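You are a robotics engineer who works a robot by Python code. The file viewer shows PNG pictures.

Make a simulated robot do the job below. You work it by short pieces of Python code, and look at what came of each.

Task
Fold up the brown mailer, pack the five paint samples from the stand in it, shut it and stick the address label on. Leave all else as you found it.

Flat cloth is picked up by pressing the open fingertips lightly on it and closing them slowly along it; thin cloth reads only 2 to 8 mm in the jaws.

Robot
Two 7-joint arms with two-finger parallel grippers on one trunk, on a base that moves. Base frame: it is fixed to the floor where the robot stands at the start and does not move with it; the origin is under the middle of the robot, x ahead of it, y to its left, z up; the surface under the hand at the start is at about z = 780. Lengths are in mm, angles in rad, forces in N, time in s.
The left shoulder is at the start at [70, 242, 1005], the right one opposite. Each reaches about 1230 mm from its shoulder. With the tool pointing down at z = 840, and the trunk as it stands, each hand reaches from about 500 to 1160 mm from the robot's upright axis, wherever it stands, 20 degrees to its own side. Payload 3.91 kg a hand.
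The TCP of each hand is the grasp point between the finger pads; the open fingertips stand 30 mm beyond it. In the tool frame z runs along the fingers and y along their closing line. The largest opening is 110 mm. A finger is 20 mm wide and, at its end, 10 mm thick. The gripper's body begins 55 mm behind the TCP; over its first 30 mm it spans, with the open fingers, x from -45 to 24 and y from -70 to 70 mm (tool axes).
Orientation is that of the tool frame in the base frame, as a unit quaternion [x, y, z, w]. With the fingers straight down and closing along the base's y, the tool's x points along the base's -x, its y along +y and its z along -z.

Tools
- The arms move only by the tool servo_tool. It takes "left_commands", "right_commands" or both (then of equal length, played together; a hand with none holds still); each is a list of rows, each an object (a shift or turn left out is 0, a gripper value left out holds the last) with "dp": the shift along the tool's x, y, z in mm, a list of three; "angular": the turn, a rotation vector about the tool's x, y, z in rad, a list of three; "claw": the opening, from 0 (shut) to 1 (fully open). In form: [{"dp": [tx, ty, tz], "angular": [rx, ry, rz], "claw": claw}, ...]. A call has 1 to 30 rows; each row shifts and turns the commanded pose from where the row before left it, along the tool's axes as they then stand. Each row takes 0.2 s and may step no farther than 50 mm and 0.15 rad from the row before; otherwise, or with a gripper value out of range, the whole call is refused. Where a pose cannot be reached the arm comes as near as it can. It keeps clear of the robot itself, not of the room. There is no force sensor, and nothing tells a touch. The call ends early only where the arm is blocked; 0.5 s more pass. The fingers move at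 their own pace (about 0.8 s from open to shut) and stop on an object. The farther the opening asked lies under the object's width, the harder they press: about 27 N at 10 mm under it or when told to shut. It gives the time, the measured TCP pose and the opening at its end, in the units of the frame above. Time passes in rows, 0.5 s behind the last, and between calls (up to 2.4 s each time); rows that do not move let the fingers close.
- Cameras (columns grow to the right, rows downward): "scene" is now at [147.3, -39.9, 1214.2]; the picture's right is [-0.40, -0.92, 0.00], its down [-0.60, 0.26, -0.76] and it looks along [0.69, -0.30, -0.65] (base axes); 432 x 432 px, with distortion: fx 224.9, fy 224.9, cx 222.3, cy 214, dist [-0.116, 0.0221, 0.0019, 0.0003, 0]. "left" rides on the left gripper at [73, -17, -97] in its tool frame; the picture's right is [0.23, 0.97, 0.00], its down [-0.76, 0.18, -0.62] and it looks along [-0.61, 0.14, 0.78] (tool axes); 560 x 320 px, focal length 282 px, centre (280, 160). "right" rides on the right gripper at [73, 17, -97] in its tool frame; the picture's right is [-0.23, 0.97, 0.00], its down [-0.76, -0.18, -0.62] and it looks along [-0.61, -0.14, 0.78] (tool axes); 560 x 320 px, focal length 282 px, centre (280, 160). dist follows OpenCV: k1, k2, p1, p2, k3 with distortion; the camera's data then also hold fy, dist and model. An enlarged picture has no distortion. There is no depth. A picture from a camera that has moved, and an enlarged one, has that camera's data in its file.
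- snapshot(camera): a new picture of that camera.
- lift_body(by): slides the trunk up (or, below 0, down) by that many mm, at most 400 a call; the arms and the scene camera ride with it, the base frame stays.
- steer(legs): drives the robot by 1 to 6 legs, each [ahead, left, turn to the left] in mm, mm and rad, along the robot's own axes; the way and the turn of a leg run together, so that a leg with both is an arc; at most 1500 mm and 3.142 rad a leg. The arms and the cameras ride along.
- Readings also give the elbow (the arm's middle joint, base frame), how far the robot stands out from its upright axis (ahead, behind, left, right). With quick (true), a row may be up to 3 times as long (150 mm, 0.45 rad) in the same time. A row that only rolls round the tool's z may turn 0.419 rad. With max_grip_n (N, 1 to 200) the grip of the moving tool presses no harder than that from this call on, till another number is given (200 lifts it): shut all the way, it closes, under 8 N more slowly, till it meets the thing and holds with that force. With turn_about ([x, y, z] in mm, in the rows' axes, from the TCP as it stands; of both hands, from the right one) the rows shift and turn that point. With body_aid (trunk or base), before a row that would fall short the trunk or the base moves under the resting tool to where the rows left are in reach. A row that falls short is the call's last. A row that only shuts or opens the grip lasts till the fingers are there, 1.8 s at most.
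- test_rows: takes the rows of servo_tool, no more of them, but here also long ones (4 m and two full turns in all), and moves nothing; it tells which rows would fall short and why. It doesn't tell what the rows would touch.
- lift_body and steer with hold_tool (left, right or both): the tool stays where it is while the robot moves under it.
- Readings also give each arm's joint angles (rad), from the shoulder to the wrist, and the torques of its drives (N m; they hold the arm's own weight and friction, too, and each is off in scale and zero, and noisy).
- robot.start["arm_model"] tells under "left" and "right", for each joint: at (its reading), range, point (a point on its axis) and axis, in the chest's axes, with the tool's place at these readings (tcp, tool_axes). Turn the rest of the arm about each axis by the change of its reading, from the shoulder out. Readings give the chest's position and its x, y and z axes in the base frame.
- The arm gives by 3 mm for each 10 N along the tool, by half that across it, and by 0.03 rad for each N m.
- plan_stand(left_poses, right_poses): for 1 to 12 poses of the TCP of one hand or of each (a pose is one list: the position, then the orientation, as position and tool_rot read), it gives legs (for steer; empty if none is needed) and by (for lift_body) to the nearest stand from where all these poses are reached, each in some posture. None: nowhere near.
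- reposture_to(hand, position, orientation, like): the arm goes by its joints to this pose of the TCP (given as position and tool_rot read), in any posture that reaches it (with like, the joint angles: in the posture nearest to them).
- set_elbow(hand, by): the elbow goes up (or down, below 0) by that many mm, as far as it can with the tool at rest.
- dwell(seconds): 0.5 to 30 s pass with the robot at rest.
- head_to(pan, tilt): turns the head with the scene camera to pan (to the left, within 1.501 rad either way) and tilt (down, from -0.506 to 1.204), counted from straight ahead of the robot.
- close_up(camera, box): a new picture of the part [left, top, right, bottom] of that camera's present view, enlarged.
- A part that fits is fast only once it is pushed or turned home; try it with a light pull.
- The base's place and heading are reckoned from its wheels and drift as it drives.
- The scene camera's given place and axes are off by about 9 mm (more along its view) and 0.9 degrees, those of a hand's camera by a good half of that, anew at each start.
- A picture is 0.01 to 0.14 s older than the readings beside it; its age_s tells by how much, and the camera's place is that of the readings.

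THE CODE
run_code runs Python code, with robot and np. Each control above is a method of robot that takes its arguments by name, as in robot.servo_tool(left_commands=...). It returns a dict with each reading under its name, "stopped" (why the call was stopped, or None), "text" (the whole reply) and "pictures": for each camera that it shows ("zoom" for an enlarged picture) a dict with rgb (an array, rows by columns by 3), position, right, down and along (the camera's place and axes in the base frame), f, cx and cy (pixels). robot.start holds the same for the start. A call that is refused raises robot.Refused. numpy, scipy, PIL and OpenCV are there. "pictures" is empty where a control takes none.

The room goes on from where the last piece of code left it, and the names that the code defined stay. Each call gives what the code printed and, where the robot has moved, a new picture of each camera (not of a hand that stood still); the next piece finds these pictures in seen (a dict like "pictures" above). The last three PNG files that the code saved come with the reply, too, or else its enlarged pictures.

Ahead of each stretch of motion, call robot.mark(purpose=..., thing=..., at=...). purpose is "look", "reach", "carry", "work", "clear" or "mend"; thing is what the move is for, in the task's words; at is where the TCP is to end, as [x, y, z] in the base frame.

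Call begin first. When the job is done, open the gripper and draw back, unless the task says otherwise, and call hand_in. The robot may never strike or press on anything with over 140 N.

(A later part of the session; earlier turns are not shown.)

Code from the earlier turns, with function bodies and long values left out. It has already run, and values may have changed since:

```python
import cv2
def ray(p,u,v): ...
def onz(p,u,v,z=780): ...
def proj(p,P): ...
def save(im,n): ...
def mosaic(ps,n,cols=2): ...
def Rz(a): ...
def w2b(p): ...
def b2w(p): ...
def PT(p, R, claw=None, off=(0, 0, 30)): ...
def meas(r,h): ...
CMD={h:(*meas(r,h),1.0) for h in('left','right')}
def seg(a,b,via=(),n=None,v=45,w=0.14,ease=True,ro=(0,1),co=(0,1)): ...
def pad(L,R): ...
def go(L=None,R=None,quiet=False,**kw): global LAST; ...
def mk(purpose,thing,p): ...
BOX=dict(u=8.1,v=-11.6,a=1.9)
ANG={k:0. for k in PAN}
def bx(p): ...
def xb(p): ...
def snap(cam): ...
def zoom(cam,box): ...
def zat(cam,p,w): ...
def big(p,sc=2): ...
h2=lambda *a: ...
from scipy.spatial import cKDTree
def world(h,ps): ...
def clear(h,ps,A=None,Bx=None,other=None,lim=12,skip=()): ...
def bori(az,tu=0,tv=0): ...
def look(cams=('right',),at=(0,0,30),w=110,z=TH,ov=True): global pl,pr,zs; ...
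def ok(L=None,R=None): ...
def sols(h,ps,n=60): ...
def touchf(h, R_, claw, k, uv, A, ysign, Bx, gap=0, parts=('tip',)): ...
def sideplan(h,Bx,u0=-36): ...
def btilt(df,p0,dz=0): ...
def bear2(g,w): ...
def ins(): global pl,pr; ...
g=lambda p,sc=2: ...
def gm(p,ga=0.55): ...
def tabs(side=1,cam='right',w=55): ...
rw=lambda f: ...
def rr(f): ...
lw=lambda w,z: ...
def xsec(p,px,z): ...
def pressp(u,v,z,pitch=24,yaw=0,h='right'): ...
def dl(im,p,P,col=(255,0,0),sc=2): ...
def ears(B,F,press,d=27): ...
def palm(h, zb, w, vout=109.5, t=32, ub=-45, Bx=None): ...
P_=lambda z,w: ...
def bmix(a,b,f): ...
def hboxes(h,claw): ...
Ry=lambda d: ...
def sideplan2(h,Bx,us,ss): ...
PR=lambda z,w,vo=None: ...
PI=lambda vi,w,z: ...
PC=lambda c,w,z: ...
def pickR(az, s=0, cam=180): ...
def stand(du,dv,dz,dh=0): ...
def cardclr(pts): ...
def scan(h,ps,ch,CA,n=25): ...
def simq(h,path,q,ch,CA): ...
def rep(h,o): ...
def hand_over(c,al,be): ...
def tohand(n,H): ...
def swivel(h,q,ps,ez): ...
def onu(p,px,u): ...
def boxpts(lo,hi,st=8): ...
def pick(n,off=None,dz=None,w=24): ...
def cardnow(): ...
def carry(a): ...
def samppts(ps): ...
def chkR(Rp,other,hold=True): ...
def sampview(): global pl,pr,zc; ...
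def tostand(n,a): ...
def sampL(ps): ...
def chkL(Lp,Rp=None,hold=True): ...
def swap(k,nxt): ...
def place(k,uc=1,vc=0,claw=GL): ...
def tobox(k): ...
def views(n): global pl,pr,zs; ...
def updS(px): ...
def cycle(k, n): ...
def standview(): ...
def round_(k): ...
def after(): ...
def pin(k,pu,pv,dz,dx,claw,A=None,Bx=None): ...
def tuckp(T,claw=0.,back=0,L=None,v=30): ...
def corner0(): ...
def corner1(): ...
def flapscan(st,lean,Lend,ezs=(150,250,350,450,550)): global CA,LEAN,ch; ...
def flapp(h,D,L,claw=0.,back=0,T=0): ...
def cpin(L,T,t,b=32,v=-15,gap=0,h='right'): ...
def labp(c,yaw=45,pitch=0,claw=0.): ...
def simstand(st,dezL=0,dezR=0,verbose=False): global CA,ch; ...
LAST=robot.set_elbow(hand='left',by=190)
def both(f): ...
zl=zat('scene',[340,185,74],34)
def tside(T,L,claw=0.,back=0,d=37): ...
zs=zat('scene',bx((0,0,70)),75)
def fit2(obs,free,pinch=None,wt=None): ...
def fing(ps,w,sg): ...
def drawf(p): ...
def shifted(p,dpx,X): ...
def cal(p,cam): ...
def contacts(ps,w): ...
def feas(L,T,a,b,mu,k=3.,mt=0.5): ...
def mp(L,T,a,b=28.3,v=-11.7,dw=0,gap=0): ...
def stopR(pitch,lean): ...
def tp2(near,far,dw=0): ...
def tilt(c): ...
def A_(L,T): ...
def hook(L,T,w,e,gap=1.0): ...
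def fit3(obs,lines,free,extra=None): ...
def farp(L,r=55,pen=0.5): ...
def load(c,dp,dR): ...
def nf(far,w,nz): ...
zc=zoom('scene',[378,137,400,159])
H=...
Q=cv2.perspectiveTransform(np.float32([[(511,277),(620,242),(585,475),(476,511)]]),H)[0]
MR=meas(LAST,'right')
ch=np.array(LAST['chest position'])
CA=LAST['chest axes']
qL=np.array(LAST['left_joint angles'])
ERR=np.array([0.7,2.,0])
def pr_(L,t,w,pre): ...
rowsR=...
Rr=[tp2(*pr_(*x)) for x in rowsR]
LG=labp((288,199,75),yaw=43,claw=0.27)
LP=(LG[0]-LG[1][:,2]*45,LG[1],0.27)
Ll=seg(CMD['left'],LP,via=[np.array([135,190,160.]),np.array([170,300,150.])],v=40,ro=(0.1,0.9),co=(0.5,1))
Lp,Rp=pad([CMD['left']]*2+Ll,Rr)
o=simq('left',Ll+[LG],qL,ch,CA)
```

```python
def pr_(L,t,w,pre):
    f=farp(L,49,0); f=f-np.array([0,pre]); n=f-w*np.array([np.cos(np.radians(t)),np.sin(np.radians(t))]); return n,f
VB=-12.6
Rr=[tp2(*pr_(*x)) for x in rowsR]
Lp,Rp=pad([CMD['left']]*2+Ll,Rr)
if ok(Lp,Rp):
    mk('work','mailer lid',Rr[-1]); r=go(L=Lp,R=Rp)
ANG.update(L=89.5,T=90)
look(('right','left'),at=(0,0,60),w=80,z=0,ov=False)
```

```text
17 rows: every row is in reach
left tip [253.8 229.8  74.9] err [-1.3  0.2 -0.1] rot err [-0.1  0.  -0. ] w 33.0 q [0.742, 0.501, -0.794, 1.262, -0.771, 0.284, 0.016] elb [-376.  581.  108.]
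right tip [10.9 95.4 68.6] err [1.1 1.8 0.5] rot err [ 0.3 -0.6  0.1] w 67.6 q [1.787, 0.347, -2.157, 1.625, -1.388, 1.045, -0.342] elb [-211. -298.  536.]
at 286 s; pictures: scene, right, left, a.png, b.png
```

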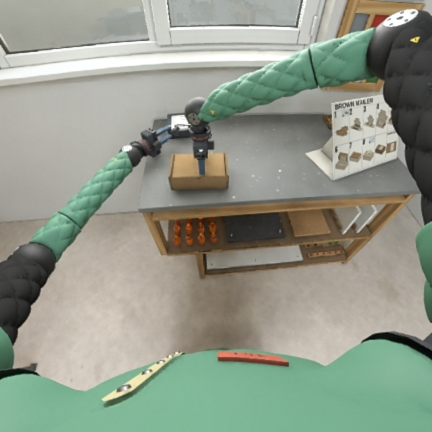

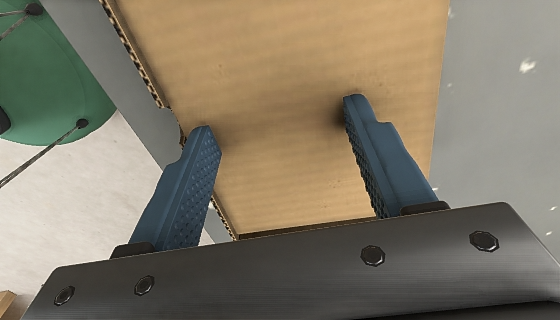

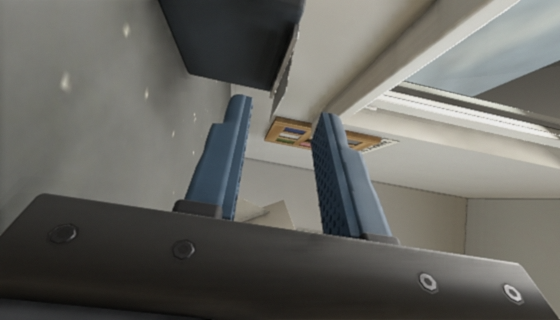

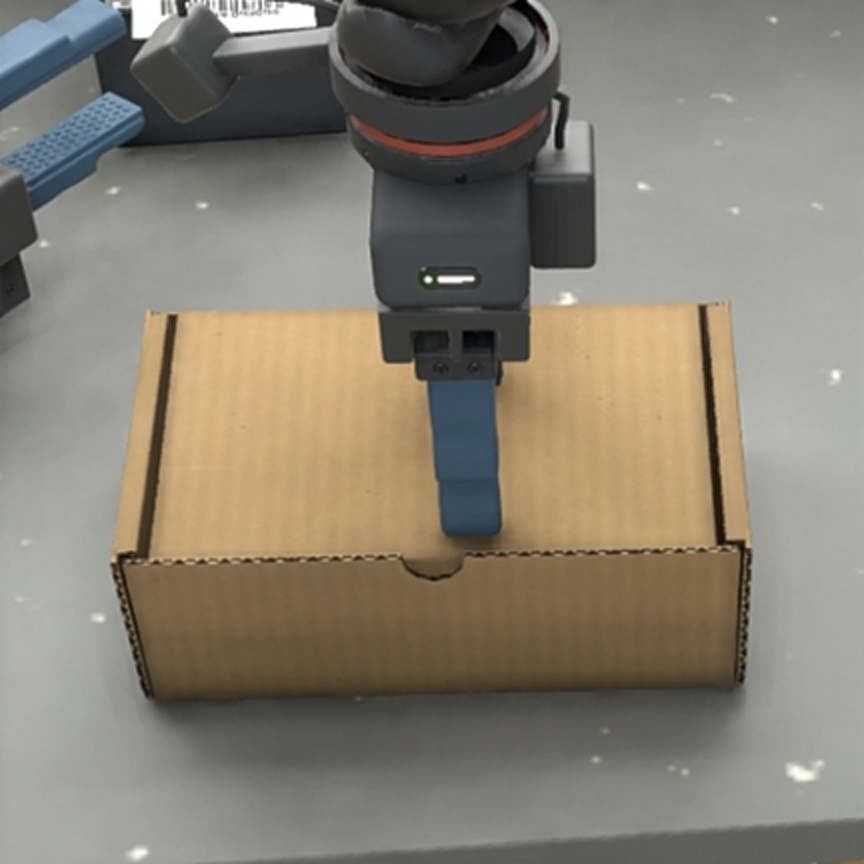

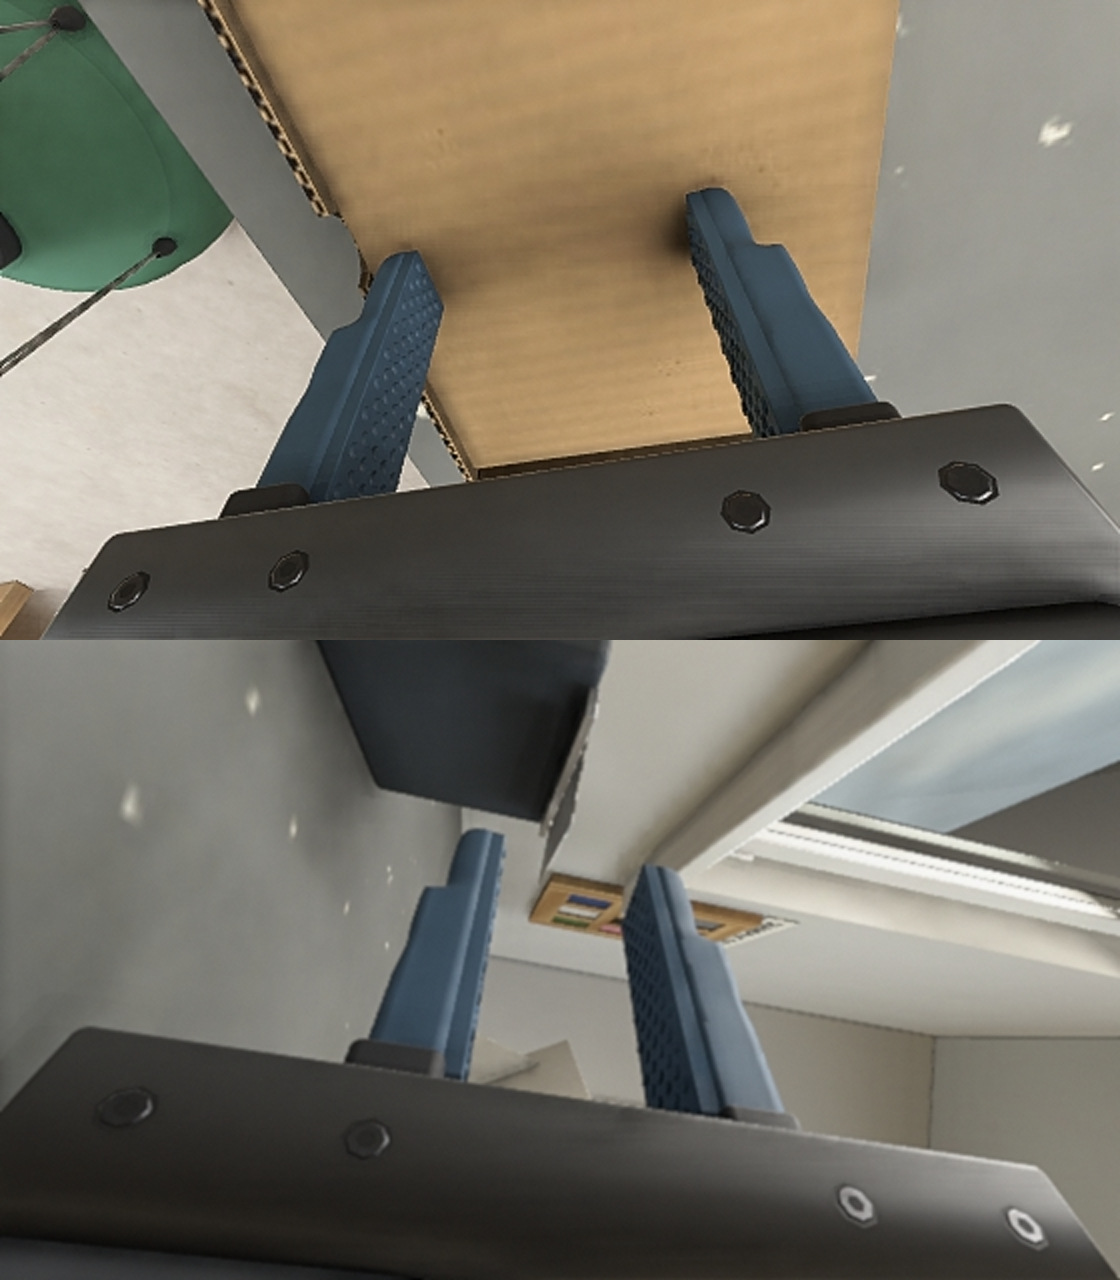

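```python
z1=zoom('left',[200,0,380,140]); save(cv2.resize(gm(z1,0.7),None,fx=2,fy=2,interpolation=cv2.INTER_CUBIC),'a.png')
zd=zat('scene',np.array([310,190,70.]),45); save(big(zd),'b.png')
```

```text
at 286 s; pictures: a.png, b.png
```

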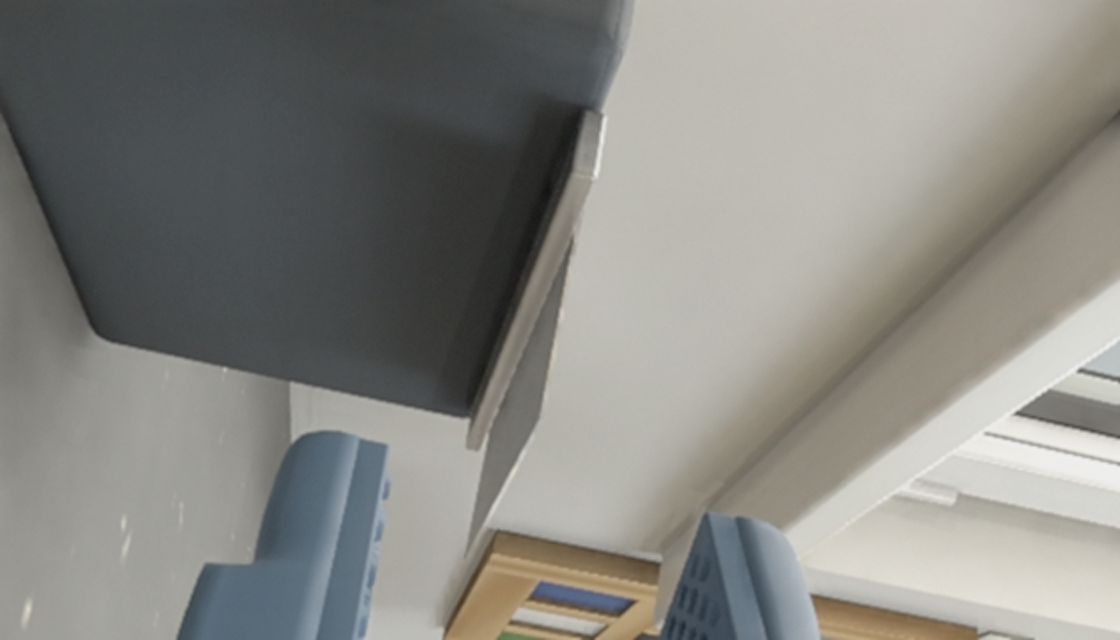

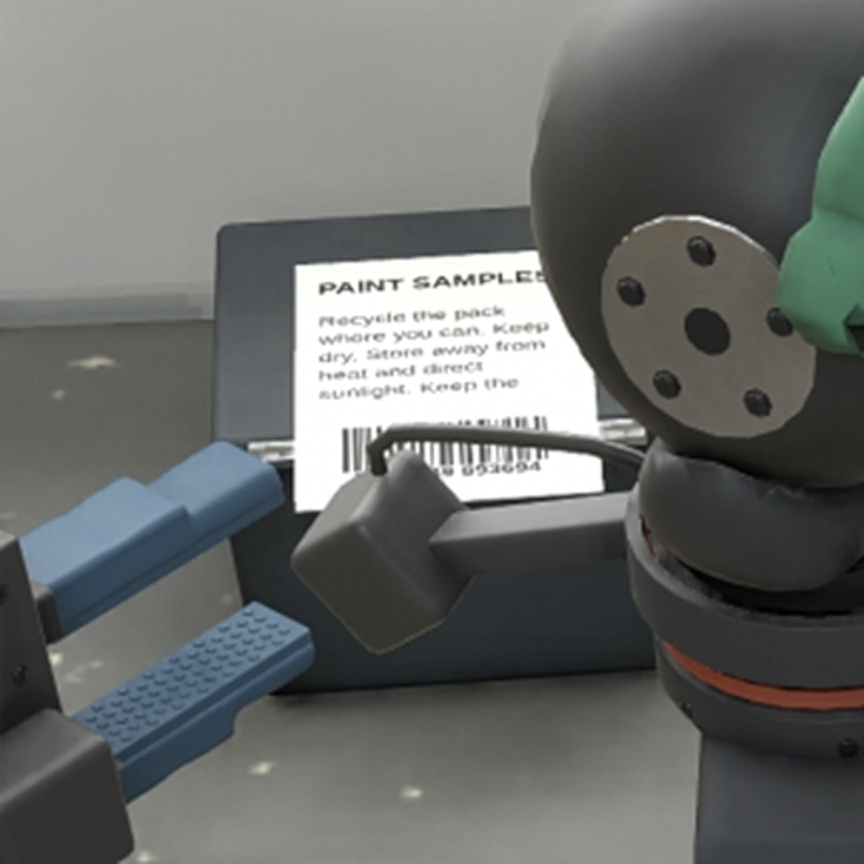

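```python
ML=meas(LAST,'left'); MR=meas(LAST,'right')
z1_,zd_,zl_=cal(z1,'left'),cal(zd,'scene'),cal(zl,'scene')
def tri2(a,pa,b,pb):
    o1,d1=ray(a,*pa); o2,d2=ray(b,*pb); d1=d1/np.linalg.norm(d1); d2=d2/np.linalg.norm(d2)
    s=np.linalg.lstsq(np.stack([d1,-d2],1),o2-o1,rcond=None)[0]; X,Y=o1+s[0]*d1,o2+s[1]*d2; return b2w(X).round(1),b2w(Y).round(1)
print('nl',tri2(z1_,h2(541,417),zd_,h2(296,513)))
print('nr',tri2(z1_,h2(466,556),zd_,h2(606,491)))
print('bar left front top',tri2(z1_,h2(598,178),zd_,h2(249,460)))
# fingertip corners: lower finger inner face
for sg in(-1,1):
    for x in(10,-10):
        X=ML[0]+ML[1]@[x,sg*16.5,30]; print(sg,x,X.round(1),(proj(z1_,w2b(X))[0]*2).round(),(proj(zd_,w2b(X))[0]*2).round())
for n,px in dict(fl=(295,265),nl=(296,513),nr=(606,491)).items(): print(n,b2w(onz(zd_,*h2(*px),854)).round(1))
```

```text
nl (array([273.9, 223.5,  74.2]), array([273.3, 223.2,  73.1]))
nr (array([277.5, 146.8,  74.3]), array([276.9, 146.5,  73.2]))
bar left front top (array([298. , 236.3,  74.7]), array([297.4, 235.7,  73.5]))
-1 10 [260.6 237.1  58.4] [401. 455.] [248. 598.]
-1 -10 [247.  222.5  58.4] [372. 609.] [305. 627.]
1 10 [260.7 237.2  91.4] [697. 517.] [223. 477.]
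1 -10 [247.  222.6  91.4] [645. 661.] [281. 506.]
fl [388.7 227.7  74. ]
nl [271.9 223.   74. ]
nr [275.6 146.5  74. ]
at 286 s; pictures: none, as the robot has not moved
```

```python
zs_=cal(zs,'scene')
obs=[(zs_,'F',(-134,105,0),h2(124,563)),(zs_,'F',(-134,-105,0),h2(741,548)),(zs_,'F',(-66.5,105,0),h2(154,699)),(zs_,'F',(-66.5,-105,0),h2(734,686)),(zs_,'Ol',(67.5,176,0),h2(147,311)),(zs_,'Or',(67.5,-176,0),h2(730,301))]
ANG.update(B=90,L=90,T=90,Dl=90,Dr=90); fit3(obs,[],['u','v','a'])
ch=np.array(LAST['chest position']); CA=LAST['chest axes']; qL=np.array(LAST['left_joint angles'])
LA=np.radians(2.4); LN=np.array([275.4,185.0,74.])   # label near-edge centre, angle
for yaw in(43,35,28):
    g=labp((289,182,74),yaw=yaw,claw=0.)
    Rl=Rz(LA); relR=Rl.T@g[1]; relp=Rl.T@(g[0]-LN)
    Rp_=Rz(np.radians(BOX['a']))@Ry(8); p=bx((-57,-20,85)); pl0=(p+Rp_@relp,Rp_@relR,0.)
    print(yaw,clear('left',g,lim=30),'|',clear('left',pl0,lim=20))
    rep('left',simq('left',seg(CMD['left'],g)+seg(g,pl0,via=[np.array([200,200,250.])]),qL,ch,CA))
print(Ry(8)@[1,0,0])
```

```text
{'u': 24.4, 'v': 106.1, 'a': -3.2} res [ 0.5  0.3 -1.   0.8  1.4 -0.  -0.7 -0.3  0.4 -0.1 -0.6 -0.2]
43 {'table': ('rail', 19.0), 'disp': ('tip', 1)} | {'F': ('fing', 0.9), 'L': ('fing', 0.4), 'T': ('fing', 1.1), 'Fel': ('cam', 7.9), 'Ol': ('cam', 5.4), 'Sl': ('cam', 7.6), 'Il': ('cam', 12.3)}
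left err 0.0 card 651 margins [1.92 0.78 1.13 0.59 2.08 1.69 2.72] q end [ 0.91  0.76 -1.43  1.92 -0.65 -0.32  0.23] elb end [-384.  692.  190.]
35 {'table': ('rail', 19.0), 'disp': ('tip', 1)} | {'F': ('fing', 3.3), 'L': ('fing', 1.0), 'T': ('fing', 1.0), 'Fel': ('cam', 19.4), 'Ol': ('cam', 16.5), 'Sl': ('cam', 19.7)}
left err 0.0 card 637 margins [1.92 0.79 1.16 0.55 2.06 1.51 2.87] q end [ 0.87  0.73 -1.41  1.96 -0.53 -0.5   0.08] elb end [-387.  682.  174.]
28 {'B': ('wrist', 25.3), 'Bel': ('wrist', 25.3), 'Ol': ('wrist', 21.9), 'Sl': ('wrist', 21.9), 'Il': ('wrist', 28.3), 'table': ('rail', 19.0), 'disp': ('tip', 1)} | {'F': ('fing', 4.4), 'L': ('tip', 2.7), 'T': ('fing', 3.0)}
left err 0.0 card 622 margins [1.91 0.8  1.24 0.53 2.07 1.37 2.95] q end [ 0.8   0.7  -1.33  1.99 -0.47 -0.64 -0.06] elb end [-399.  666.  142.]
[ 0.99  0.   -0.14]
at 286 s; pictures: none, as the robot has not moved
```

```python
LG=labp((289.8,182,74),yaw=35,claw=0.27)
Ll=seg(CMD['left'],LG,n=5,via=[np.array([252,212,74.5])]); Ll+=[(LG[0],LG[1],0.)]*2
RH=PT(bx((22,-18,172)),bori(90,0,0),0.)
Rr=seg(CMD['right'],RH,via=[CMD['right'][0]+[0,0,50]],n=6,co=(0.2,1))
for a in Ll[:5]: print((a[0]+30*a[1][:,2]).round(1),(a[0]+a[1]@[10,0,30]).round(1))
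Lp,Rp=pad(Ll,Rr)
if ok(Lp,Rp):
    mk('reach','address label',LG); r=go(L=Lp,R=Rp)
z1=zoom('left',[160,0,400,200]); zd=zat('scene',np.array([320,190,80.]),50); zs=zat('scene',bx((0,0,60)),80)
save(np.hstack([big(zd),big(zs)]),'a.png'); save(cv2.resize(gm(z1,0.7),None,fx=2,fy=2,interpolation=cv2.INTER_CUBIC),'b.png')
```

```text
[259.7 221.9  74.9] [266.4 229.3  74.9]
[266.9 210.3  74.7] [273.4 218.   74.7]
[274.7 199.1  74.5] [280.9 207.   74.5]
[283.3 188.4  74.2] [289.2 196.5  74.2]
[289.8 182.   74. ] [295.5 190.2  74. ]
7 rows: every row is in reach
left tip [289.1 182.6  75.8] err [-0.6  0.7  1.6] rot err [-0.1 -0.3 -0.2] w 0.1 q [0.791, 0.415, -0.852, 1.216, -0.796, 0.087, 0.024] elb [-344.  537.  102.]
right tip [ 47.7  89.2 171.5] err [ 2.2  2.3 -0.5] rot err [ 0.1 -0.2  0.1] w 0.1 q [1.876, 0.365, -2.089, 1.569, -1.272, 1.171, -0.445] elb [-226. -303.  578.]
at 287 s; pictures: scene, right, left, a.png, b.png
```

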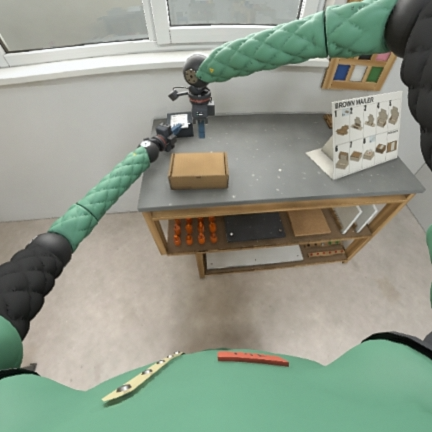

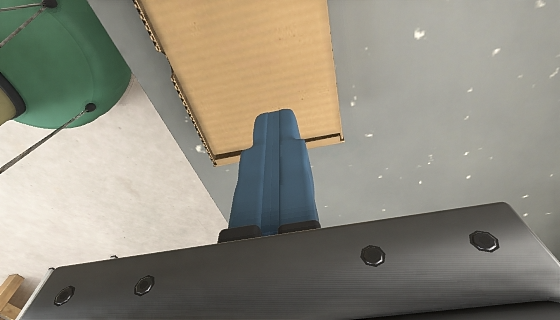

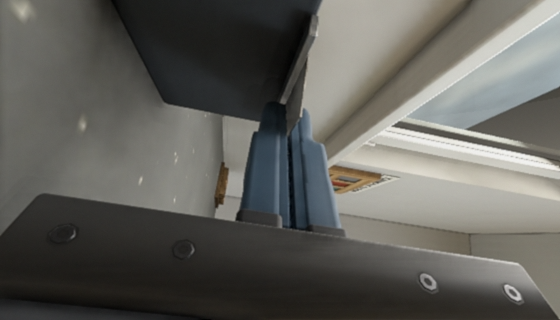

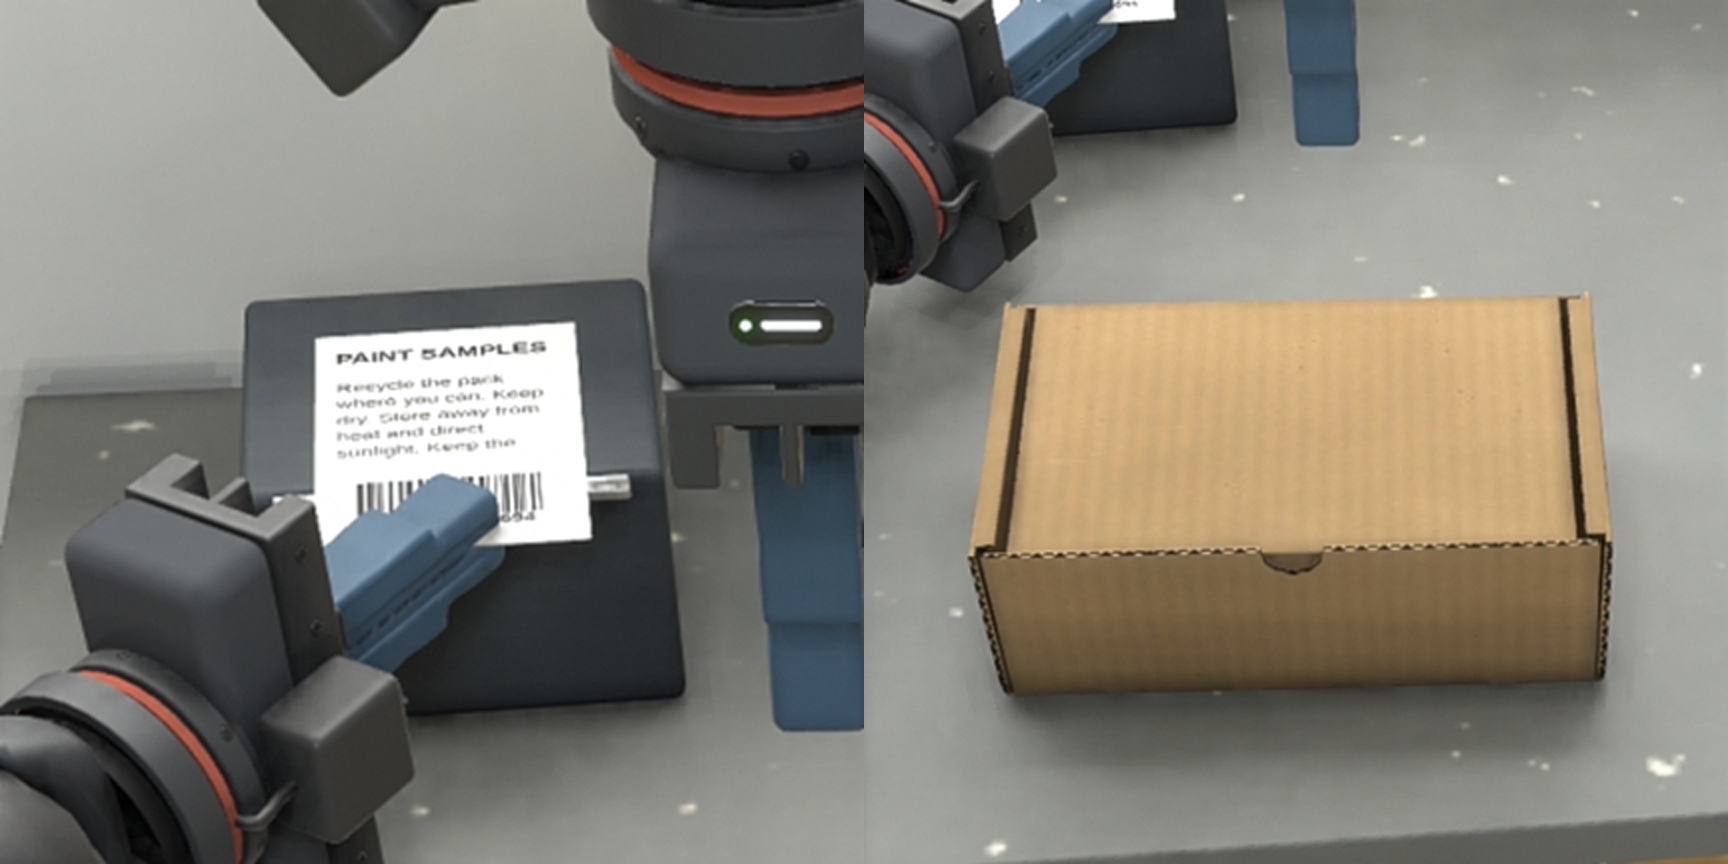

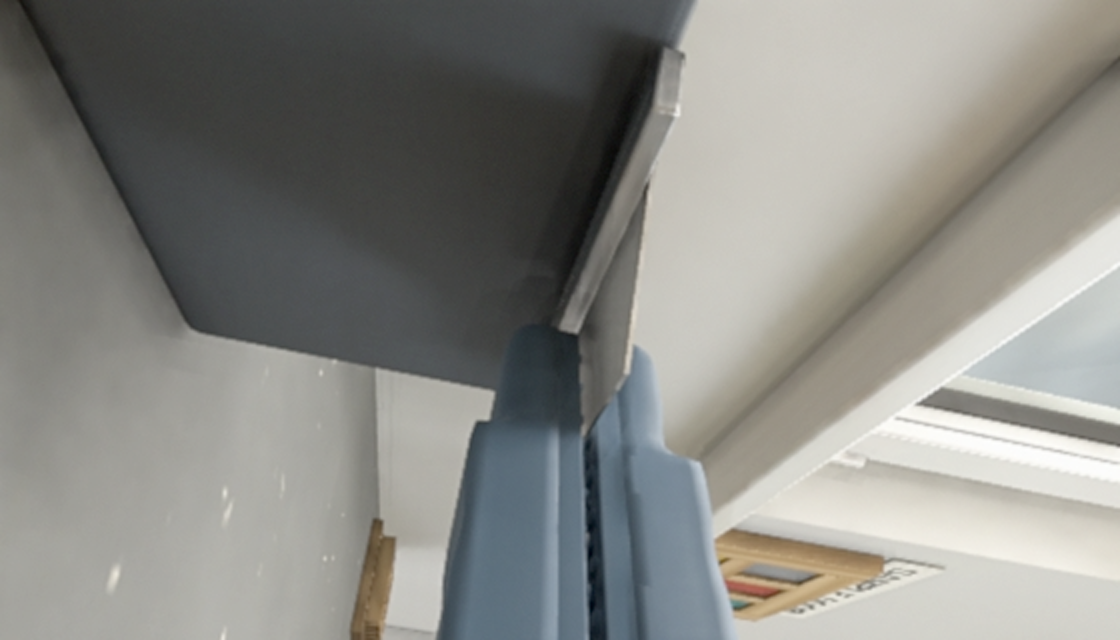

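```python
ML0=meas(LAST,'left'); G0=CMD['left']; T0=G0[0]+30*G0[1][:,2]
def peel(dz,du,pit):
    Rp_=Rz(LA)@Ry(pit)@Rz(LA).T; return PT(T0+Rz(LA)@np.array([du,0,dz]),Rp_@G0[1],0.)
Ll=[peel(3,0,2),peel(8,0.4,5),peel(14,1.2,8.5),peel(20,2.4,12),peel(25,3.6,14.5),peel(28,4.2,16)]
print(clear('left',Ll[-1],lim=30,other=CMD['right']))
if ok(Ll,None):
    mk('work','address label',Ll[-1]); r=go(L=Ll)
z1=zoom('left',[120,0,440,200]); zd=zat('scene',np.array([320,190,80.]),50)
save(big(zd),'a.png'); save(cv2.resize(gm(z1,0.7),None,fx=2,fy=2,interpolation=cv2.INTER_CUBIC),'b.png')
```

```text
{'disp': ('tip', 16)}
6 rows: every row is in reach
left tip [294.2 184.6 103.7] err [0.2 2.4 1.6] rot err [-0.  -0.2  0. ] w 0.3 q [1.23, 0.574, -1.541, 1.285, -0.424, -0.106, 0.375] elb [-275.  607.  285.]
right tip [ 47.7  89.7 171. ] err [ 2.2  2.7 -1. ] rot err [ 0.1 -0.2  0.1] w 0.1 q [1.876, 0.367, -2.089, 1.571, -1.272, 1.171, -0.443] elb [-226. -303.  578.]
at 289 s; pictures: scene, left, a.png, b.png
```

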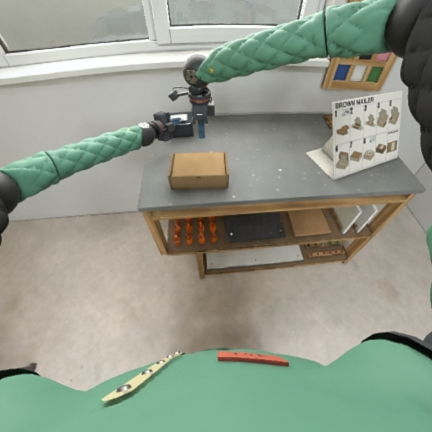

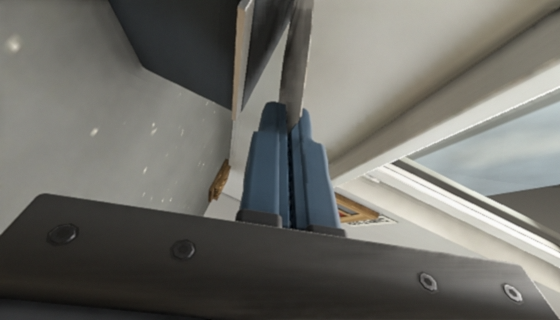

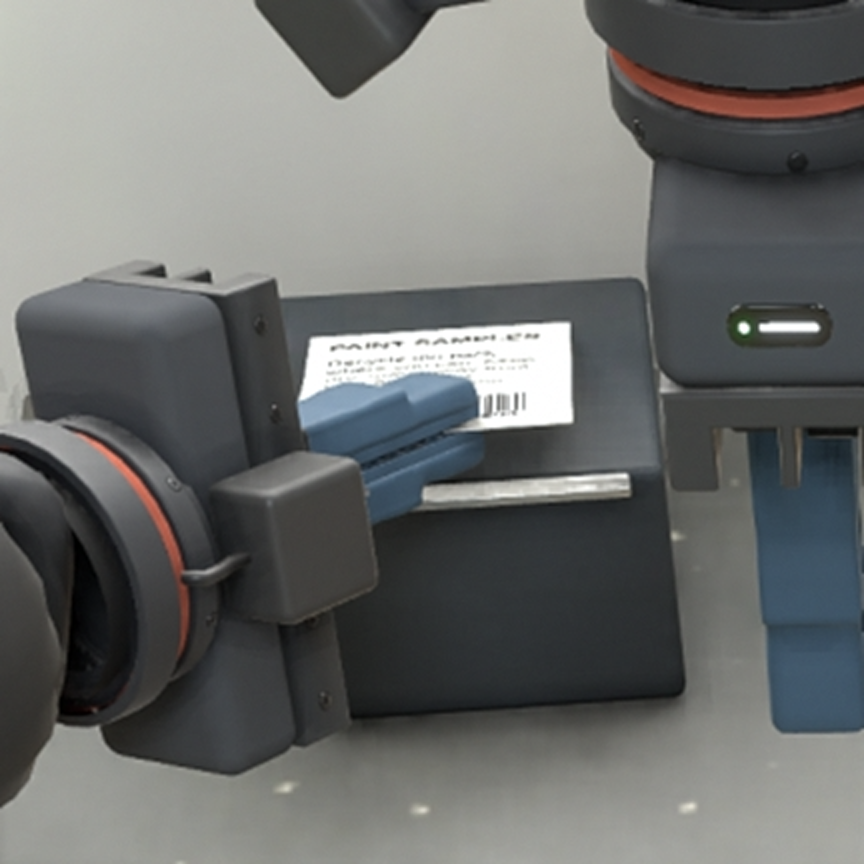

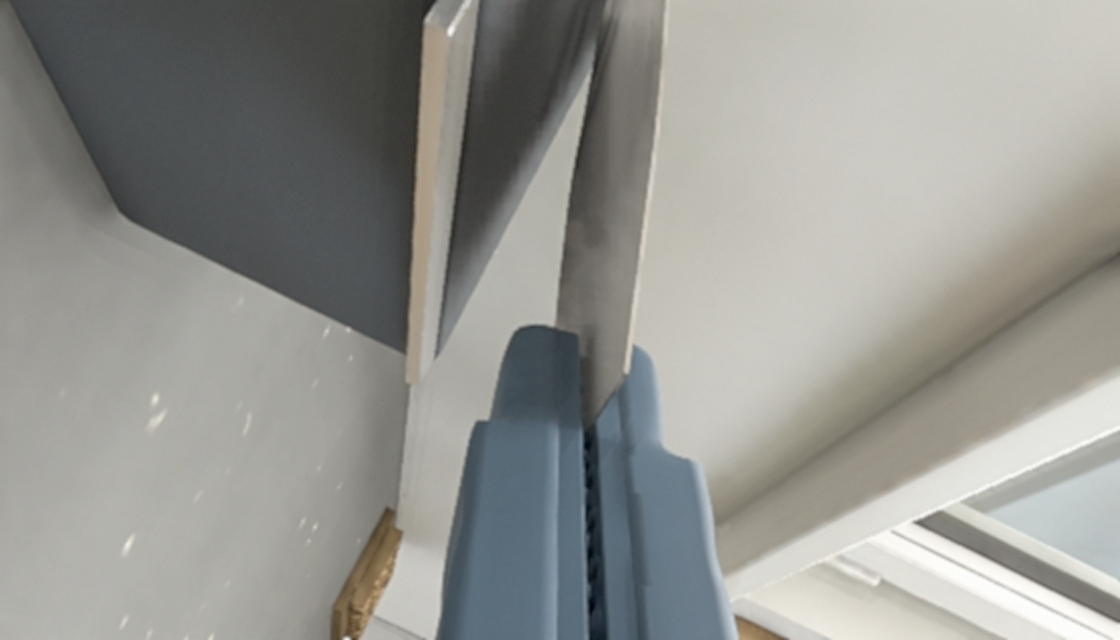

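```python
def lpose(c,ang_,pit,claw=0.):
    # c: fingertip centre; ang_: label heading (rad); pit: far end down (deg)
    return PT(c,Rz(ang_)@Ry(pit)@Rz(LA).T@G0[1],claw)
P1=lpose((262,200,152),LA,12)
Ll=seg(CMD['left'],P1,via=[CMD['left'][0]+[3,0,38]],n=4)
if ok(Ll,None):
    mk('carry','address label',P1); r=go(L=Ll)
z1=snap('left'); zd=zat('scene',np.array([300,200,130.]),55)
save(big(zd),'a.png'); save(cv2.resize(gm(z1,0.7),None,fx=2,fy=2,interpolation=cv2.INTER_CUBIC),'b.png')
```

```text
4 rows: every row is in reach
left tip [260.8 200.8 152.7] err [-1.1  0.9  0.6] rot err [-0.1 -0.1 -0.2] w 0.3 q [1.25, 0.665, -1.532, 1.438, -0.429, -0.168, 0.349] elb [-293.  648.  302.]
right tip [ 47.7  89.1 171.1] err [ 2.2  2.2 -0.9] rot err [ 0.1 -0.2  0.1] w 0.1 q [1.876, 0.367, -2.089, 1.569, -1.272, 1.171, -0.445] elb [-222. -303.  580.]
at 290 s; pictures: scene, left, a.png, b.png
```

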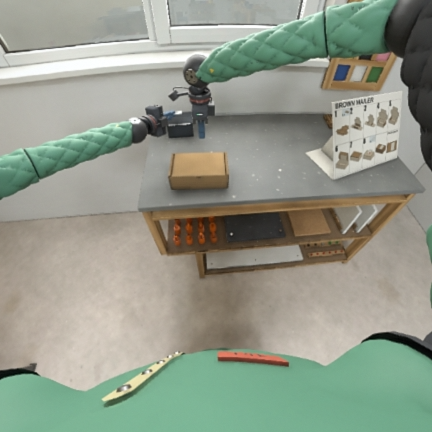

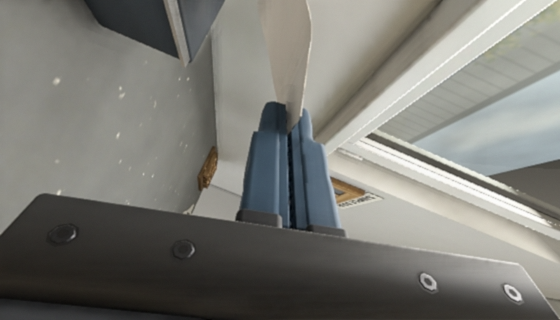

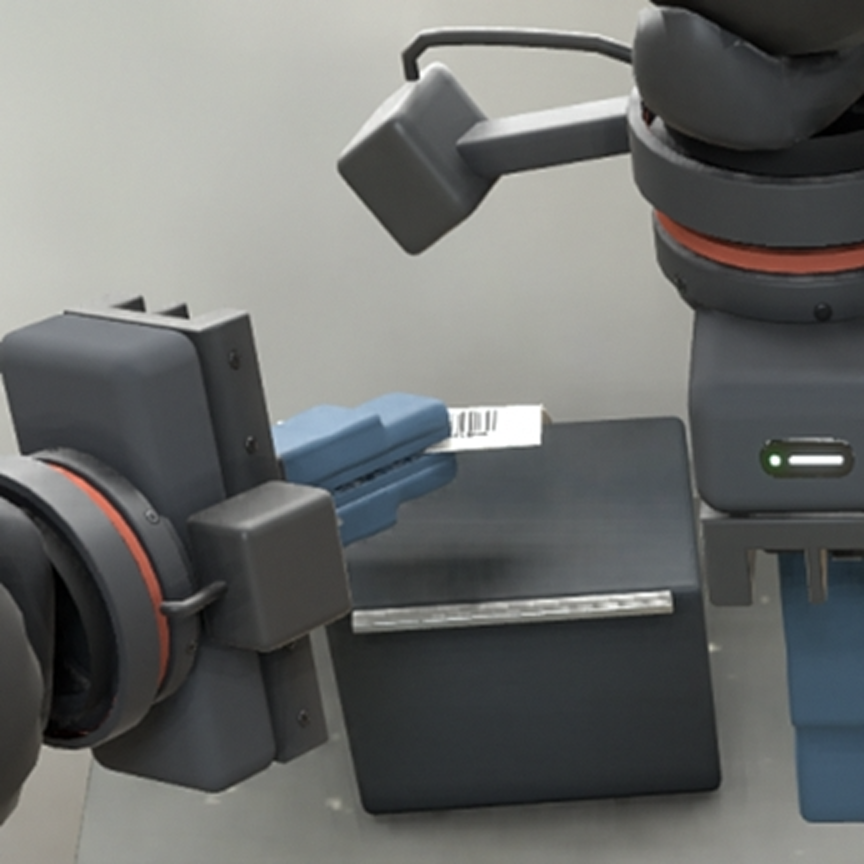

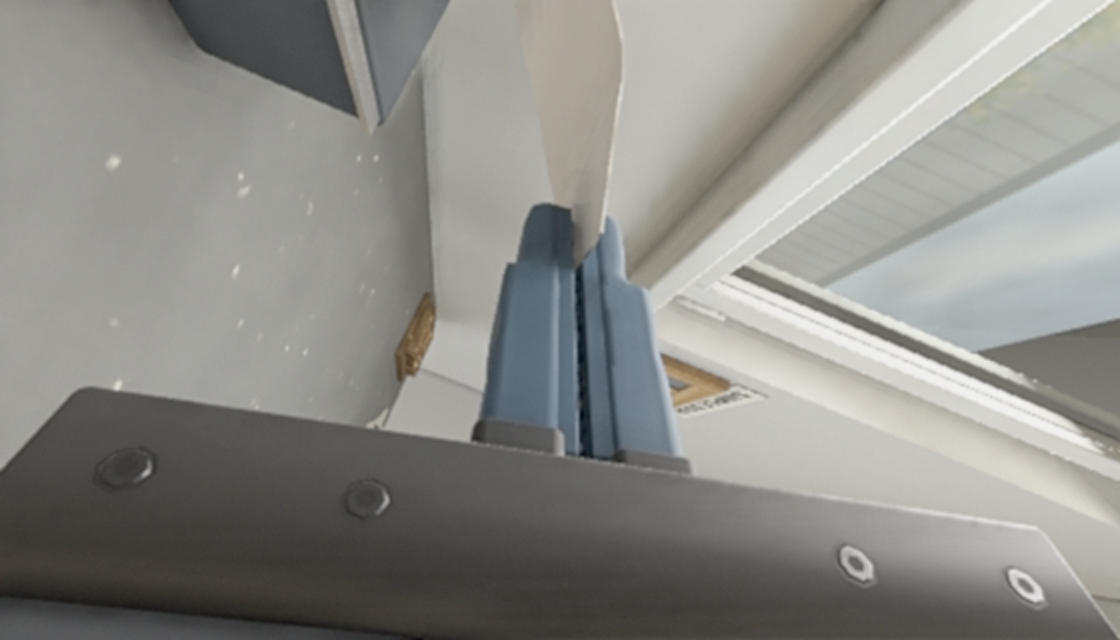

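```python
ML=meas(LAST,'left'); z1_,zd_=cal(z1,'left'),cal(zd,'scene')
# label frame in the tool: from the grasp
Rlab=ML0[1].T@Rz(LA); plab=ML0[1].T@(np.array([275.4,185.0,ML0[0][2]+30*ML0[1][2,2]])-ML0[0])
def curve(ps,th0,s0=19,n=39):
    R_=ps[1]@Rlab; o=ps[0]+ps[1]@plab; s=np.linspace(0,114.3,n); sm=(s[1:]+s[:-1])/2
    th=np.radians(th0)*(1-(1-np.clip((sm-s0)/(114.3-s0),0,1))**3); ds=s[1]
    x=np.r_[0,np.cumsum(np.cos(th))*ds]; z=np.r_[0,-np.cumsum(np.sin(th))*ds]
    return [o+np.stack([x,np.full(n,y),z],1)@R_.T for y in(38.1,-38.1)]
ims=[big(zd),cv2.resize(gm(z1,0.7),None,fx=2,fy=2,interpolation=cv2.INTER_CUBIC)]
for th0,col in((15,(255,0,0)),(25,(0,160,0)),(35,(0,0,255))):
    C=curve(ML,th0); print(th0,C[1][-1].round(1),(proj(zd_,w2b(C[1][-1]))[0]*2).round())
    P=np.array([w2b(x) for x in np.vstack([C[0],C[1][::-1]])])
    for im,p in zip(ims,(zd_,z1_)): cv2.polylines(im,[((proj(p,P)*2-.5)*16).astype(np.int32)],True,col,1,cv2.LINE_AA,4)
save(cv2.resize(ims[0][330:530,250:620],None,fx=3,fy=3,interpolation=cv2.INTER_CUBIC),'a.png'); save(cv2.resize(ims[1][:320,400:760],None,fx=2.5,fy=2.5,interpolation=cv2.INTER_CUBIC),'b.png')
```

```text
15 [354.7 169.5 113.6] [550. 397.]
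25 [348.6 169.3 102.8] [555. 441.]
35 [340.9 169.   93. ] [560. 483.]
at 290 s; pictures: a.png, b.png
```

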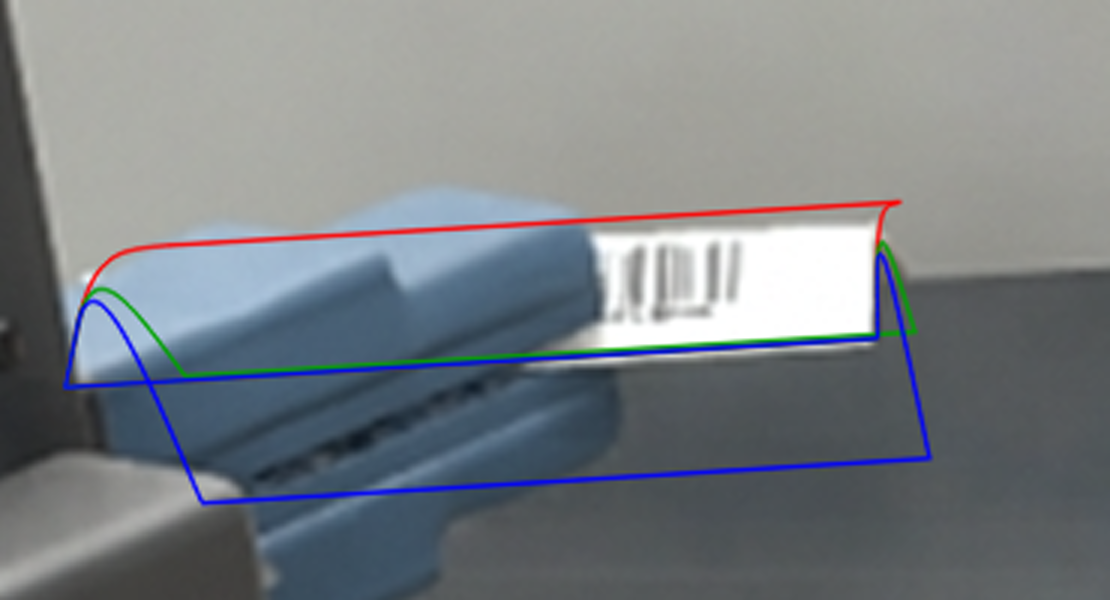

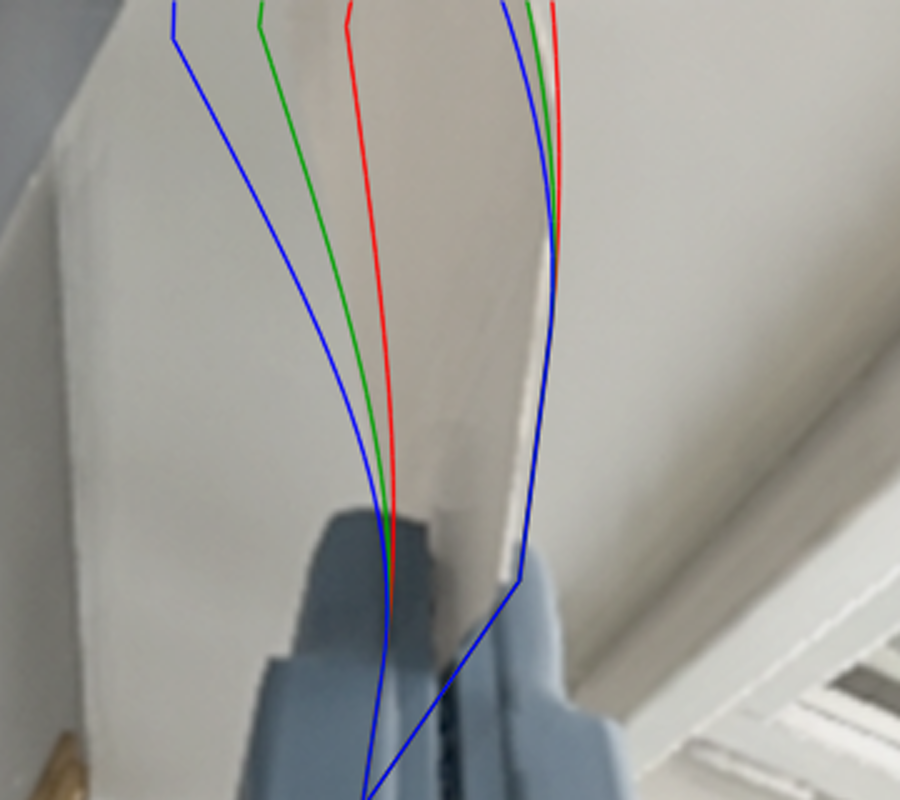

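```python
BA=np.radians(BOX['a'])
def place(pit,zfar,th0=21.5,ufar=57.0):
    ps=lpose((0,0,0),BA,pit); C=curve(ps,th0); e=(C[0][-1]+C[1][-1])/2
    return (ps[0]+bx((ufar,-20.2,zfar))-e,ps[1],0.)
PP=place(5,85); print(xb(PP[0]+30*PP[1][:,2]))
Ll=seg(CMD['left'],PP,via=[np.array([120,260,175.]),np.array([-60,200,165.])],v=40)
YR=world('right',CMD['right'])[0]; tr=cKDTree(YR)
for a in Ll:
    C=curve(a,25); X=np.vstack([C[0],C[1],(C[0]+C[1])/2])
    print((a[0]+30*a[1][:,2]).round(),'label zmin %.0f  to right hand %.0f'%(X[:,2].min(),tr.query(X)[0].min()),clear('left',a,lim=25,other=CMD['right']))
qL=np.array(LAST['left_joint angles']); rep('left',simq('left',Ll,qL,ch,CA)); print(ok(Ll,None))
```

```text
[-36.58 -23.65 120.18]
[250. 204. 154.] label zmin 104  to right hand 181 {}
[224. 210. 157.] label zmin 108  to right hand 164 {}
[186. 213. 160.] label zmin 112  to right hand 140 {}
[147. 212. 162.] label zmin 115  to right hand 112 {}
[108. 205. 161.] label zmin 116  to right hand 84 {}
[ 70. 194. 159.] label zmin 115  to right hand 63 {}
[ 36. 177. 154.] label zmin 112  to right hand 48 {}
[  6. 152. 147.] label zmin 105  to right hand 37 {}
[-13. 120. 135.] label zmin 95  to right hand 48 {}
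[-15.  96. 125.] label zmin 86  to right hand 57 {}
[-13.  85. 120.] label zmin 81  to right hand 61 {'F': ('cam', 23.0), 'Fel': ('cam', 24.1), 'Ol': ('cam', 21.0), 'Sl': ('cam', 22.8)}
left err 0.0 card 634 margins [1.73 1.07 1.   0.49 2.24 1.44 2.66] q end [ 1.04  0.75 -1.56  1.99 -0.62 -0.57  0.23] elb end [-353.  688.  230.]
11 rows: every row is in reach
True
at 290 s; pictures: scene
```

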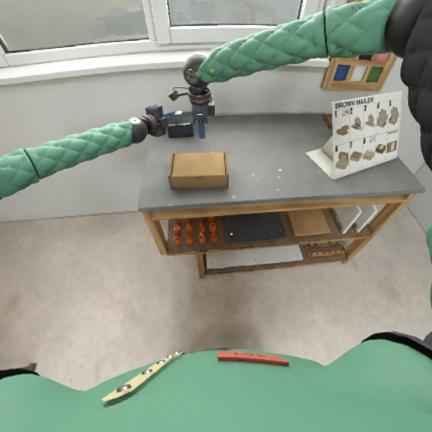

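```python
PP=place(5,89)
Ll=seg(CMD['left'],PP,via=[np.array([120,260,175.]),np.array([-60,200,165.])],v=33)
if ok(Ll,None):
    mk('carry','address label',PP); r=go(L=Ll)
ML=meas(LAST,'left'); MR=meas(LAST,'right')
zs=zat('scene',bx((0,0,80)),75); z2=zoom('right',[100,0,420,200]); z1=snap('left')
def dlab(p,cam,ps,th0,target=True):
    im=big(p); q=cal(p,cam); C=curve(ps,th0); P=np.array([w2b(x) for x in np.vstack([C[0],C[1][::-1]])])
    cv2.polylines(im,[((proj(q,P)*2-.5)*16).astype(np.int32)],True,(0,160,0),1,cv2.LINE_AA,4)
    if target:
        for poly,col in(([(57.15,17.9),(57.15,-58.3),(-57.15,-58.3),(-57.15,17.9)],(0,0,255)),([(66,97),(66,-97),(-63,-97),(-63,97)],(255,0,0))):
            P=np.array([w2b(bx((u,v,70))) for u,v in poly]); cv2.polylines(im,[((proj(q,P)*2-.5)*16).astype(np.int32)],True,col,1,cv2.LINE_AA,4)
    return im
save(dlab(zs,'scene',ML,21.5),'a.png'); mosaic([dlab(z2,'right',ML,21.5),dlab(z1,'left',ML,21.5)],'b.png',1)
```

```text
13 rows: every row is in reach
left tip [-12.   85.  122.7] err [ 1.5  0.5 -1.7] rot err [-0.3 -0.2 -0.1] w 0.3 q [1.047, 0.757, -1.559, 2.007, -0.623, -0.579, 0.237] elb [-360.  688.  234.]
right tip [ 47.7  88.8 171.2] err [ 2.2  1.9 -0.8] rot err [ 0.1 -0.2  0.1] w 0.1 q [1.873, 0.365, -2.091, 1.566, -1.274, 1.169, -0.447] elb [-223. -303.  583.]
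at 294 s; pictures: scene, left, a.png, b.png
```

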